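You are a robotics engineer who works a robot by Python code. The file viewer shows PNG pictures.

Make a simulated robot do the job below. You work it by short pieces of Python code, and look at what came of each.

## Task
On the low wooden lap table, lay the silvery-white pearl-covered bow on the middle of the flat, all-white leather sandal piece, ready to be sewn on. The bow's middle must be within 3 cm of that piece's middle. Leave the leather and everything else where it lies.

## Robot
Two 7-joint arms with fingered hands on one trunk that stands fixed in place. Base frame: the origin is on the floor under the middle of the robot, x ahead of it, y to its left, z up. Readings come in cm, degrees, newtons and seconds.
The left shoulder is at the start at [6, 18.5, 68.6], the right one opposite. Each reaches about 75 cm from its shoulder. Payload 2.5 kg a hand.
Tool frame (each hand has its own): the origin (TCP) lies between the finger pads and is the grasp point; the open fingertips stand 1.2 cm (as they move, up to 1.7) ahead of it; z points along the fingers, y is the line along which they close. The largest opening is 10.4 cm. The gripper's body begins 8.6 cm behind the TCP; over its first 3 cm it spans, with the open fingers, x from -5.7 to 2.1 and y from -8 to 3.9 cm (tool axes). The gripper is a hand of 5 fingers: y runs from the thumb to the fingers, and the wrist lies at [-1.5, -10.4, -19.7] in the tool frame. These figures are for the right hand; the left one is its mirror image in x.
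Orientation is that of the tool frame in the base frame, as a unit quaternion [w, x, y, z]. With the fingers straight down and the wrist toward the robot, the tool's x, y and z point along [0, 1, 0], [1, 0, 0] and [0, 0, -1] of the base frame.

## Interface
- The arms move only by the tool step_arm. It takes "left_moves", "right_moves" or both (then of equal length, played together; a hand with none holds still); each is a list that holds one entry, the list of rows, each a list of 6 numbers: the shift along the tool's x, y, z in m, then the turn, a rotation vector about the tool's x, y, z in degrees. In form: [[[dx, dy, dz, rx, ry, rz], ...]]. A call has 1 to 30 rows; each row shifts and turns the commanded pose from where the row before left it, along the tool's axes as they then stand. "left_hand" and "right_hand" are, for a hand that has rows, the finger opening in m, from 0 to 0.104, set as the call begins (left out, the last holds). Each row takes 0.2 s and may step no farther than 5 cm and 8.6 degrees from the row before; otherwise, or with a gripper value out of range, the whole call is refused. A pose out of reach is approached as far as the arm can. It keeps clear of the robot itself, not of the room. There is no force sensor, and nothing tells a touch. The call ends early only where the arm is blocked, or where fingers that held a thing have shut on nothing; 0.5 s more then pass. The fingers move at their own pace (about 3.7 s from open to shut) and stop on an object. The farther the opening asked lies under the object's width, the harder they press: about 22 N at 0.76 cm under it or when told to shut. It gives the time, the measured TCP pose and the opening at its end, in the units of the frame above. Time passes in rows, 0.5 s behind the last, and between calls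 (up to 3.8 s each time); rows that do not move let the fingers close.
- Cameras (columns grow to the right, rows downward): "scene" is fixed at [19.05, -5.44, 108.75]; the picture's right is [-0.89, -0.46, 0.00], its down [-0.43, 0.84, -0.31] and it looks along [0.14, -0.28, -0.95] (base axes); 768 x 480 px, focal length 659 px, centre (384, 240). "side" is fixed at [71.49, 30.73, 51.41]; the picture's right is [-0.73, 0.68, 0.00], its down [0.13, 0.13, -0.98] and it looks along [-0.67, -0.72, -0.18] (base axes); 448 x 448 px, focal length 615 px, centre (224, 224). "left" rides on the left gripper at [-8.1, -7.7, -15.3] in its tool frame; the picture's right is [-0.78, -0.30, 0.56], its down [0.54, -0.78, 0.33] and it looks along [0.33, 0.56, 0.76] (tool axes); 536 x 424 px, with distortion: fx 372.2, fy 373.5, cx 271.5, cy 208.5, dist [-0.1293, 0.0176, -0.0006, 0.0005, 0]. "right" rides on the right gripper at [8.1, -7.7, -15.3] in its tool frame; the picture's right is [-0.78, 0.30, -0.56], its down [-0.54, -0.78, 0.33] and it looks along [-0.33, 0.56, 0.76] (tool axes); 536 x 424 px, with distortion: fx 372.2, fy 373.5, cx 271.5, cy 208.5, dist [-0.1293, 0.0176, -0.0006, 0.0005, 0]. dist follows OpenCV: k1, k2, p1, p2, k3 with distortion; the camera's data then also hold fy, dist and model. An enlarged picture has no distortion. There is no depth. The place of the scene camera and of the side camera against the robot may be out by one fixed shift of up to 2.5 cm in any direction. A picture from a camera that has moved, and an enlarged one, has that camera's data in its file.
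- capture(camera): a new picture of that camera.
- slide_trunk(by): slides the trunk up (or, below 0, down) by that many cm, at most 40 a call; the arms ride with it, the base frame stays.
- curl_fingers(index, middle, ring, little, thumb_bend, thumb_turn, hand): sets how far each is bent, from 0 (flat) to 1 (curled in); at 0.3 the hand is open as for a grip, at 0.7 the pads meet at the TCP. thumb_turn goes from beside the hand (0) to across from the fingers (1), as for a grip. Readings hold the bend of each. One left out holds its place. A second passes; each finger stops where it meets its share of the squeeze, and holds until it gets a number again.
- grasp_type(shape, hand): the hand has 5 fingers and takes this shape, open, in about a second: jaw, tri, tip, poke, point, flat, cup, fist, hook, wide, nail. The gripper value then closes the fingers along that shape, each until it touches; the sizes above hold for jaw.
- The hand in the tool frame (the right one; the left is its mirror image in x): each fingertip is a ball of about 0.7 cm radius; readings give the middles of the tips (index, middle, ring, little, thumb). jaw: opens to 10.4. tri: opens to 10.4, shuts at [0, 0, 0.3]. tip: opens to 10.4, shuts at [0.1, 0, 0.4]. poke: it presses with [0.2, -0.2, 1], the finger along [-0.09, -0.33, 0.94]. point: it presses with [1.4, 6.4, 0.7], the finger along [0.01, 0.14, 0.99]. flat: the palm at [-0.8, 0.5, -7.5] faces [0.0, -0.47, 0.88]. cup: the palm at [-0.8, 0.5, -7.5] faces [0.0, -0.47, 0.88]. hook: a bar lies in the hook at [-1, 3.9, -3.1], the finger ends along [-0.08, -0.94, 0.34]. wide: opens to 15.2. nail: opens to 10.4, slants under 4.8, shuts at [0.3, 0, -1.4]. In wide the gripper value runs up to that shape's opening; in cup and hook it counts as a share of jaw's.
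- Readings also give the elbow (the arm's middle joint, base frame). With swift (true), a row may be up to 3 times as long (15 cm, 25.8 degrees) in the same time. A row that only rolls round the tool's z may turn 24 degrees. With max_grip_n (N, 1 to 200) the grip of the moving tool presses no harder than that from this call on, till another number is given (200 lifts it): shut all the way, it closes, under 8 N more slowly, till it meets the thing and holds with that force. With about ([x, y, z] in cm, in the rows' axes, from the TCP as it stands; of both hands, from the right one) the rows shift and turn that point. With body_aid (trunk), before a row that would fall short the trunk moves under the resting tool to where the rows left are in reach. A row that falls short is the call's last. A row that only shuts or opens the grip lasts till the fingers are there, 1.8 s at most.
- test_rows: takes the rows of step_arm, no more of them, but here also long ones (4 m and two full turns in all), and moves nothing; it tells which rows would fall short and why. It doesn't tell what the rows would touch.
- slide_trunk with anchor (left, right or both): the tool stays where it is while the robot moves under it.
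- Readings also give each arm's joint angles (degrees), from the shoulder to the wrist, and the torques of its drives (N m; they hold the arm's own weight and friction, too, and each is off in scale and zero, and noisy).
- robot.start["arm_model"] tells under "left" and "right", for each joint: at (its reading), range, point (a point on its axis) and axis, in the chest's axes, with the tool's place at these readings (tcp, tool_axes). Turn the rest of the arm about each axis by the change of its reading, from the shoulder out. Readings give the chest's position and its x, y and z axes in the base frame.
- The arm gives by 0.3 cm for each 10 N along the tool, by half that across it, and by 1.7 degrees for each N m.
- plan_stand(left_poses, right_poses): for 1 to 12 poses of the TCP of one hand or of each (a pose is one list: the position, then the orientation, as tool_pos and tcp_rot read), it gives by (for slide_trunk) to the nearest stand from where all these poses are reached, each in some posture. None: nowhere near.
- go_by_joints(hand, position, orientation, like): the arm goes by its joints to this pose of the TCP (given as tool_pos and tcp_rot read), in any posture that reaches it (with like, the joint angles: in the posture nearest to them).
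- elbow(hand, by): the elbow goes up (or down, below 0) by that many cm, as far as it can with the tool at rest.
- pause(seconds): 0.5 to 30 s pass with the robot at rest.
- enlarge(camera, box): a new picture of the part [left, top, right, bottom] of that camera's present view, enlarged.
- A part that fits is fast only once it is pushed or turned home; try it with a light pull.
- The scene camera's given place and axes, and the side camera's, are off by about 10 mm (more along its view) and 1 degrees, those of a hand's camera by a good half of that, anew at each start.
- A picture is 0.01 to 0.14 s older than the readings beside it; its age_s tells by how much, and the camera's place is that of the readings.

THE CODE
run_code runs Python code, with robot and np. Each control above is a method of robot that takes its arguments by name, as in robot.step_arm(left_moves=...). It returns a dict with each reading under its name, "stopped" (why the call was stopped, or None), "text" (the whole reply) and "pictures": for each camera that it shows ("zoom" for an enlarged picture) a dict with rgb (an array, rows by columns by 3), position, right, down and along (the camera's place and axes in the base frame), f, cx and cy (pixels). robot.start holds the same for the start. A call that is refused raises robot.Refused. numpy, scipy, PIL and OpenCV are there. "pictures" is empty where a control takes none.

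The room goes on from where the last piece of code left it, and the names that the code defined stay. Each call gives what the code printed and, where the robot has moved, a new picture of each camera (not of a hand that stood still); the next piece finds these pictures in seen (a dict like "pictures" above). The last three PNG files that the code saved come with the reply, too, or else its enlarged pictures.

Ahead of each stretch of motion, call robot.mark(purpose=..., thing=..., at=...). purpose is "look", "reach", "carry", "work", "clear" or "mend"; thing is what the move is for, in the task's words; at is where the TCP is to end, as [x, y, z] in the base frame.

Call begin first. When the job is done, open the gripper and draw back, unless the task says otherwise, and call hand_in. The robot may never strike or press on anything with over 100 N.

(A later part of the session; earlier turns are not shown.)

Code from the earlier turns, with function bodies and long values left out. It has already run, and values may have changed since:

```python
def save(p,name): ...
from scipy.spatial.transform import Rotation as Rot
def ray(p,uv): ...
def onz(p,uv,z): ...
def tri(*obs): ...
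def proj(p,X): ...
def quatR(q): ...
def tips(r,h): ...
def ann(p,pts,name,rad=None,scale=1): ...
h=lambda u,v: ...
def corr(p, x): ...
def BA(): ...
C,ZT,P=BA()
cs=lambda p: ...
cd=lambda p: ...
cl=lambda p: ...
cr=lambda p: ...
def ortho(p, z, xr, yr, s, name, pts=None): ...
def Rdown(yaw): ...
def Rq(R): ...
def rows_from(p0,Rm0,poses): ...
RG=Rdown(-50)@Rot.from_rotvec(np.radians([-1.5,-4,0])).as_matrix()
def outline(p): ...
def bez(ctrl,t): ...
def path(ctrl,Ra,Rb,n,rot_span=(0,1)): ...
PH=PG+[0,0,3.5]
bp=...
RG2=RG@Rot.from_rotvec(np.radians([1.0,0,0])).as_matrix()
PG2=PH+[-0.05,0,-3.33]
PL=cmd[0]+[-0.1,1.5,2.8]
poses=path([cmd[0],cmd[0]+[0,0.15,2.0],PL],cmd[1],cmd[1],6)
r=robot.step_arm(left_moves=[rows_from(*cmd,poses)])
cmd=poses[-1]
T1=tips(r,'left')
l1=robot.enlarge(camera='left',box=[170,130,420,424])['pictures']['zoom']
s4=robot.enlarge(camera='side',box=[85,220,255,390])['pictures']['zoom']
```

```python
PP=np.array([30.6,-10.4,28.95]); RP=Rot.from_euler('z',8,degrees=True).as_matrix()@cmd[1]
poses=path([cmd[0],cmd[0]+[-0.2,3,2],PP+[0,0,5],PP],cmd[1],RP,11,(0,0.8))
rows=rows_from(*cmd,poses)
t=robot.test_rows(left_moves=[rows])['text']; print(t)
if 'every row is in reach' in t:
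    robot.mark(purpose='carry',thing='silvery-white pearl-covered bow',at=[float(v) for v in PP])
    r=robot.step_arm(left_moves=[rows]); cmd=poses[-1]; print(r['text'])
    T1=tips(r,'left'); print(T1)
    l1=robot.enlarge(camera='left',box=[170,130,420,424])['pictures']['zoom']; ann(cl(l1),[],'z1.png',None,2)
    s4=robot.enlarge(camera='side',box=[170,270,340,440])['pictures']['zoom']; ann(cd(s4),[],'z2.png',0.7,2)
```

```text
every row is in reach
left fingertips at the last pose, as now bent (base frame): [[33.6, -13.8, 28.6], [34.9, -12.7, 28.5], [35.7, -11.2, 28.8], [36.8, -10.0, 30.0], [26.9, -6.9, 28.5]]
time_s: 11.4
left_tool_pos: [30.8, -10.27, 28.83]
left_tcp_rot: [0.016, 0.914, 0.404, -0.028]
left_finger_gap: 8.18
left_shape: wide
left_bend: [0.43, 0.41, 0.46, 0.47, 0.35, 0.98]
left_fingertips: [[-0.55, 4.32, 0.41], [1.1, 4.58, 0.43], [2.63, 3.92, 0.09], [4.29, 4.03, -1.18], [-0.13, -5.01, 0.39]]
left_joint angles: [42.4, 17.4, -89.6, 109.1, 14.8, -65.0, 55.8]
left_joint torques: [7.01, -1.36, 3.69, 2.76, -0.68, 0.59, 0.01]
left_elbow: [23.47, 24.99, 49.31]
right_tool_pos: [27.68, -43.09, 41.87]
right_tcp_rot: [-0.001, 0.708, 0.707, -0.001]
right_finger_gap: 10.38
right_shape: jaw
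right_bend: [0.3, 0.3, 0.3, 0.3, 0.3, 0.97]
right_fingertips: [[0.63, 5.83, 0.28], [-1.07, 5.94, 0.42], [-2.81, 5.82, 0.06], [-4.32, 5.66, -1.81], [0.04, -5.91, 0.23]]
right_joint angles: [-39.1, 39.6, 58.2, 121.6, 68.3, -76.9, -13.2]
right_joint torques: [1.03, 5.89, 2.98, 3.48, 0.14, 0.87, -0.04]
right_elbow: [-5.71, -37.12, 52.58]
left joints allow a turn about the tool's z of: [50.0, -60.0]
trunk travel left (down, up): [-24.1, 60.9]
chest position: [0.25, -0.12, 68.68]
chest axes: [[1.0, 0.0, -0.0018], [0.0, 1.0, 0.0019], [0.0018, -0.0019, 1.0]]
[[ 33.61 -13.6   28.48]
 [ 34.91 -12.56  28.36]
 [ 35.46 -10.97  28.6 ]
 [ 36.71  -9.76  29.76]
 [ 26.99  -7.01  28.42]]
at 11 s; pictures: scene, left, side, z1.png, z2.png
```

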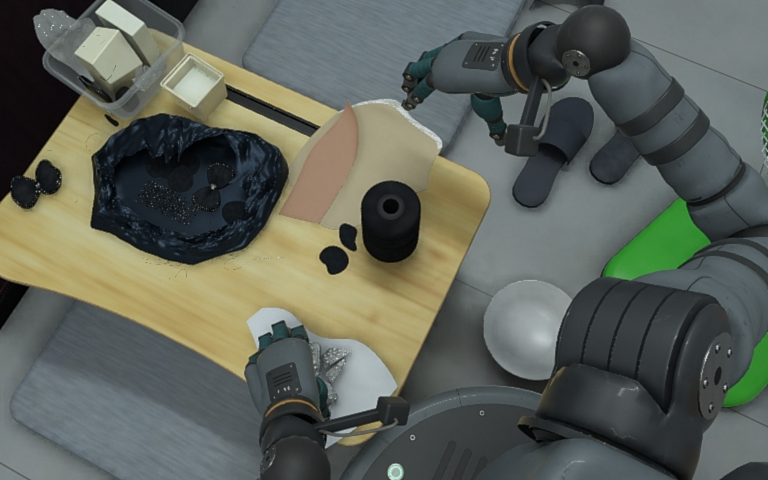

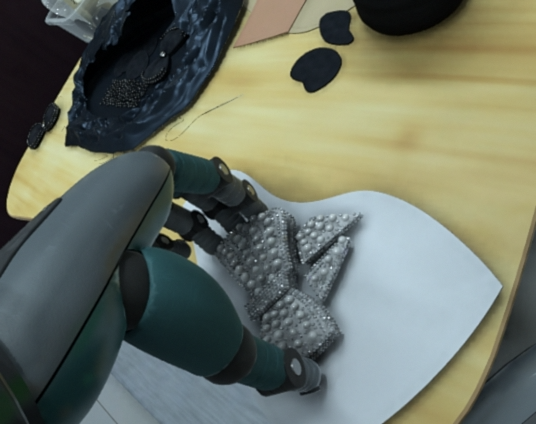

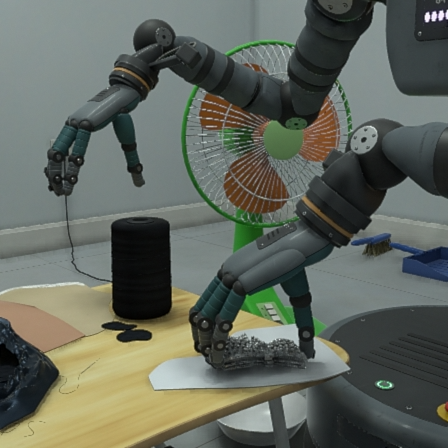

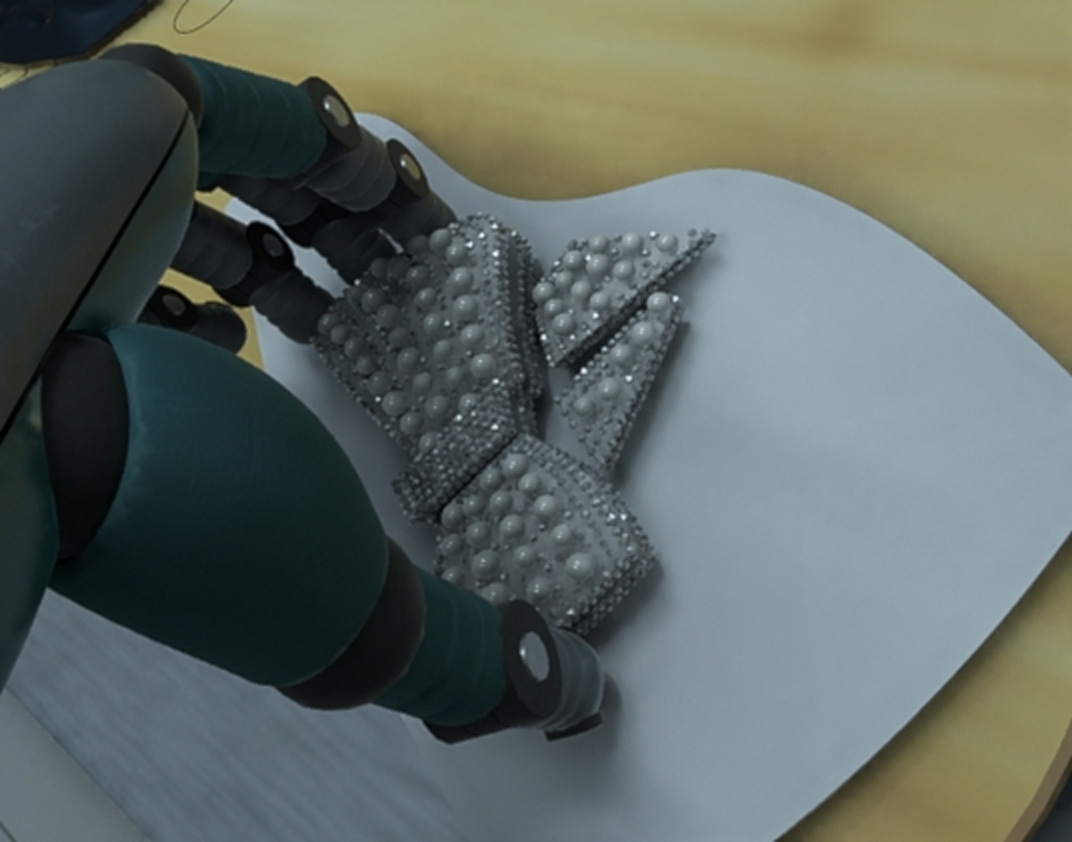

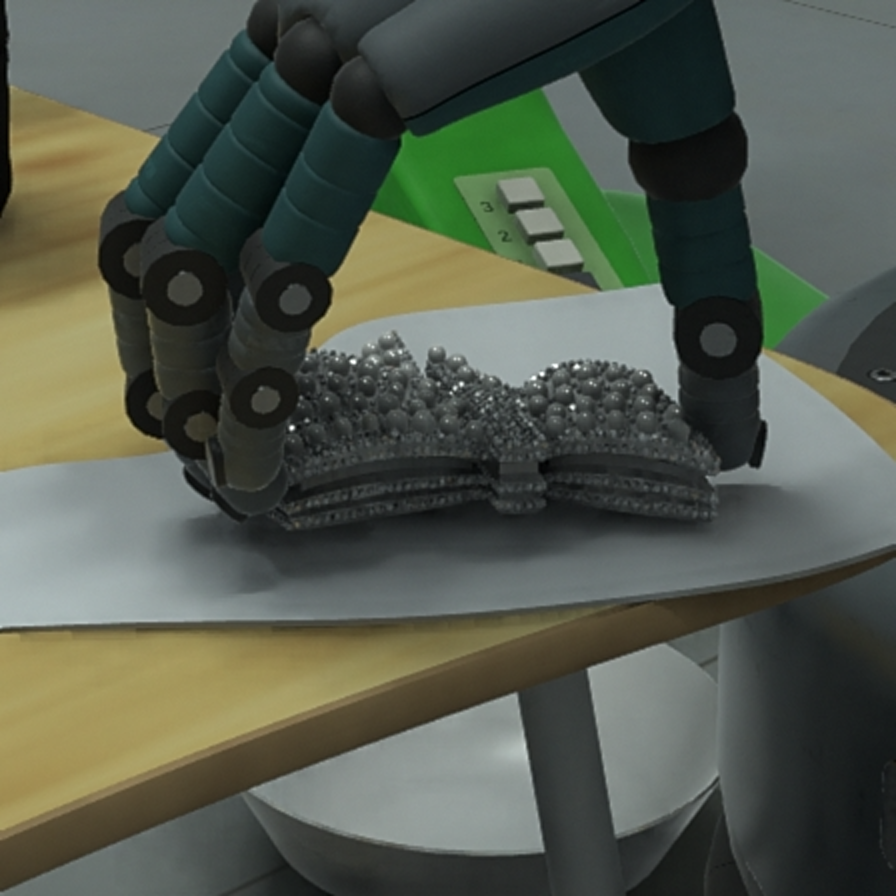

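```python
PE=np.array([37,0,41.])
robot.mark(purpose='clear',thing='silvery-white pearl-covered bow',at=[float(v) for v in PE])
r=robot.step_arm(left_moves=[[[0]*6]],left_hand=0.113); print(r['stopped'],r['left_finger_gap'],r['left_fingertips'])
poses=path([cmd[0],cmd[0]+[0,0,9],PE],cmd[1],cmd[1],9)
rows=rows_from(*cmd,poses)
t=robot.test_rows(left_moves=[rows])['text']; print(t)
if r['left_finger_gap']>10.7 and 'every row is in reach' in t:
    r=robot.step_arm(left_moves=[rows]); cmd=poses[-1]; print(r['stopped'],r['left_tool_pos'])
big2=robot.enlarge(camera='scene',box=[230,170,450,460])['pictures']['zoom']
ortho(cs(big2),27.4,(16,48),(-38,0),25,'z1.png',[[30.04,-10.76]])
zz=robot.enlarge(camera='scene',box=[235,295,405,460])['pictures']['zoom']; ortho(cs(zz),28.5,(18,44),(-20,0),35,'z3.png',[[30.04,-10.76]])
s4=robot.enlarge(camera='side',box=[140,240,360,440])['pictures']['zoom']; ann(cd(s4),[],'z2.png',0.7,2)
```

```text
None 11.16 [[-0.58, 6.23, 0.13], [1.08, 6.41, 0.21], [2.77, 6.37, -0.2], [4.32, 6.05, -2.15], [-0.08, -6.38, -0.12]]
every row is in reach
left fingertips at the last pose, as now bent (base frame): [[41.4, -4.6, 41.0], [42.6, -3.4, 40.8], [43.7, -2.1, 41.1], [44.6, -0.7, 43.0], [32.3, 4.4, 41.0]]
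None [37.08, 0.14, 41.02]
at 16 s; pictures: scene, left, side, z1.png, z3.png, z2.png
```

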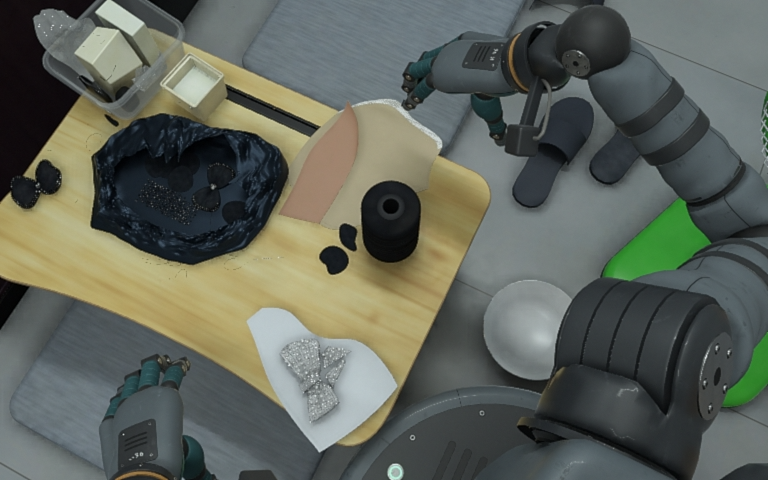

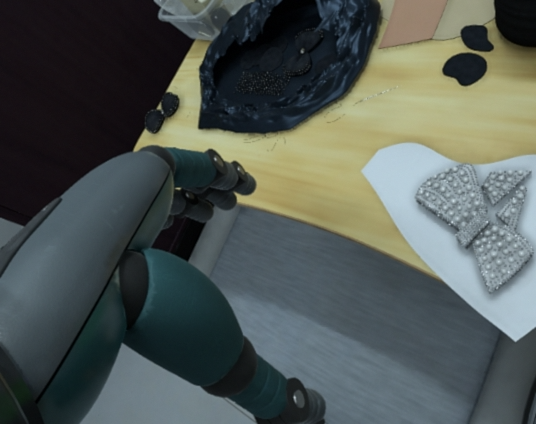

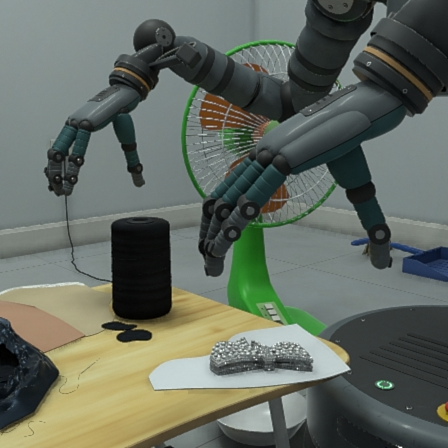

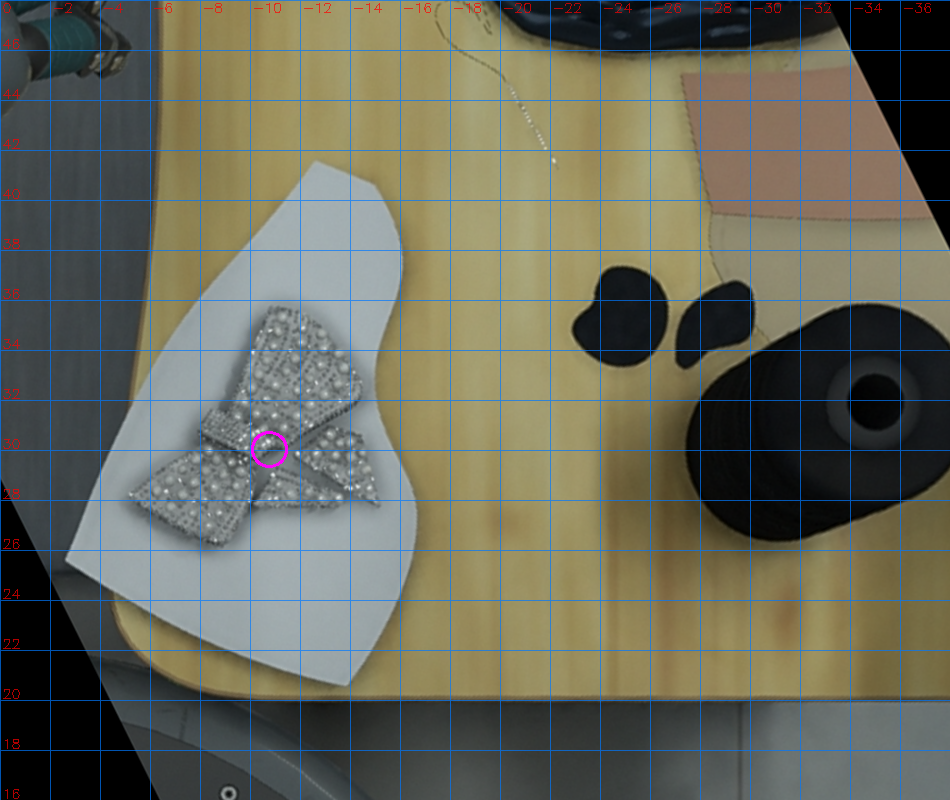

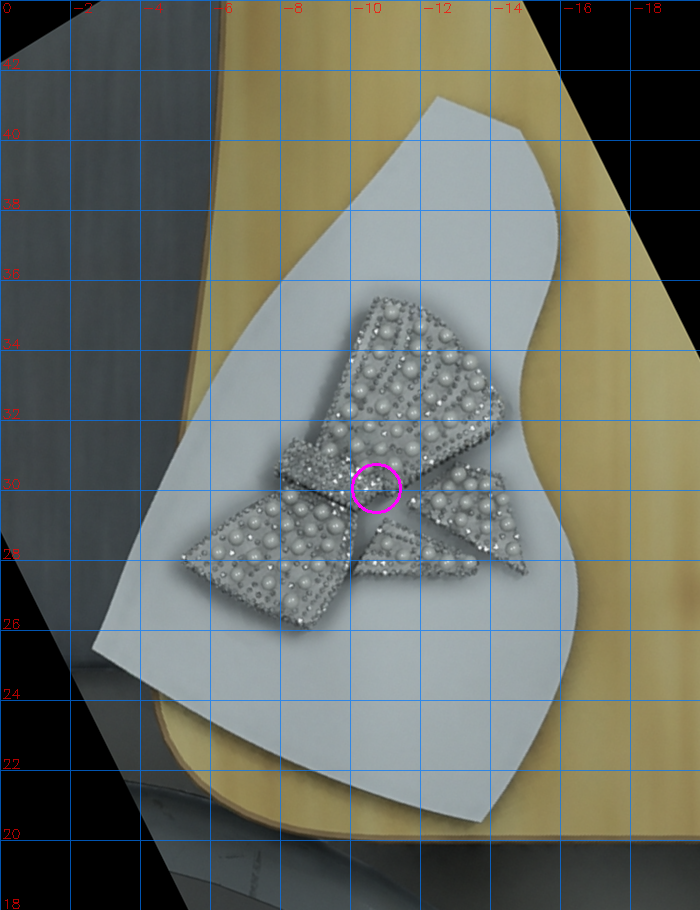

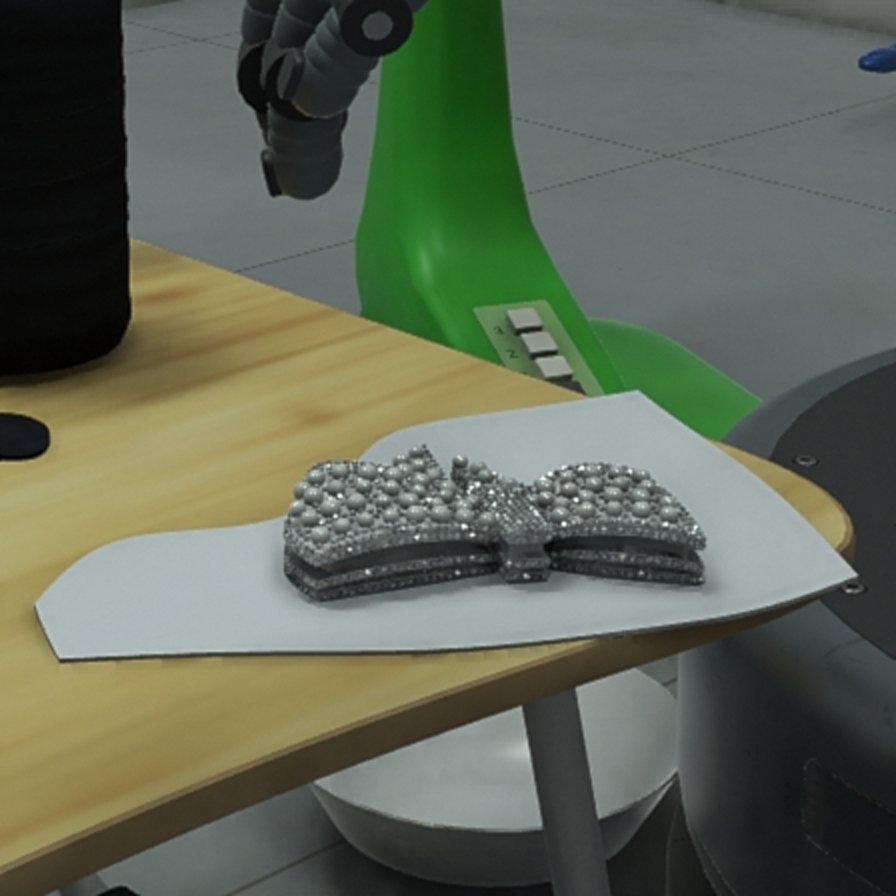

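Request:
hand_in()

```text
Handed in.
```

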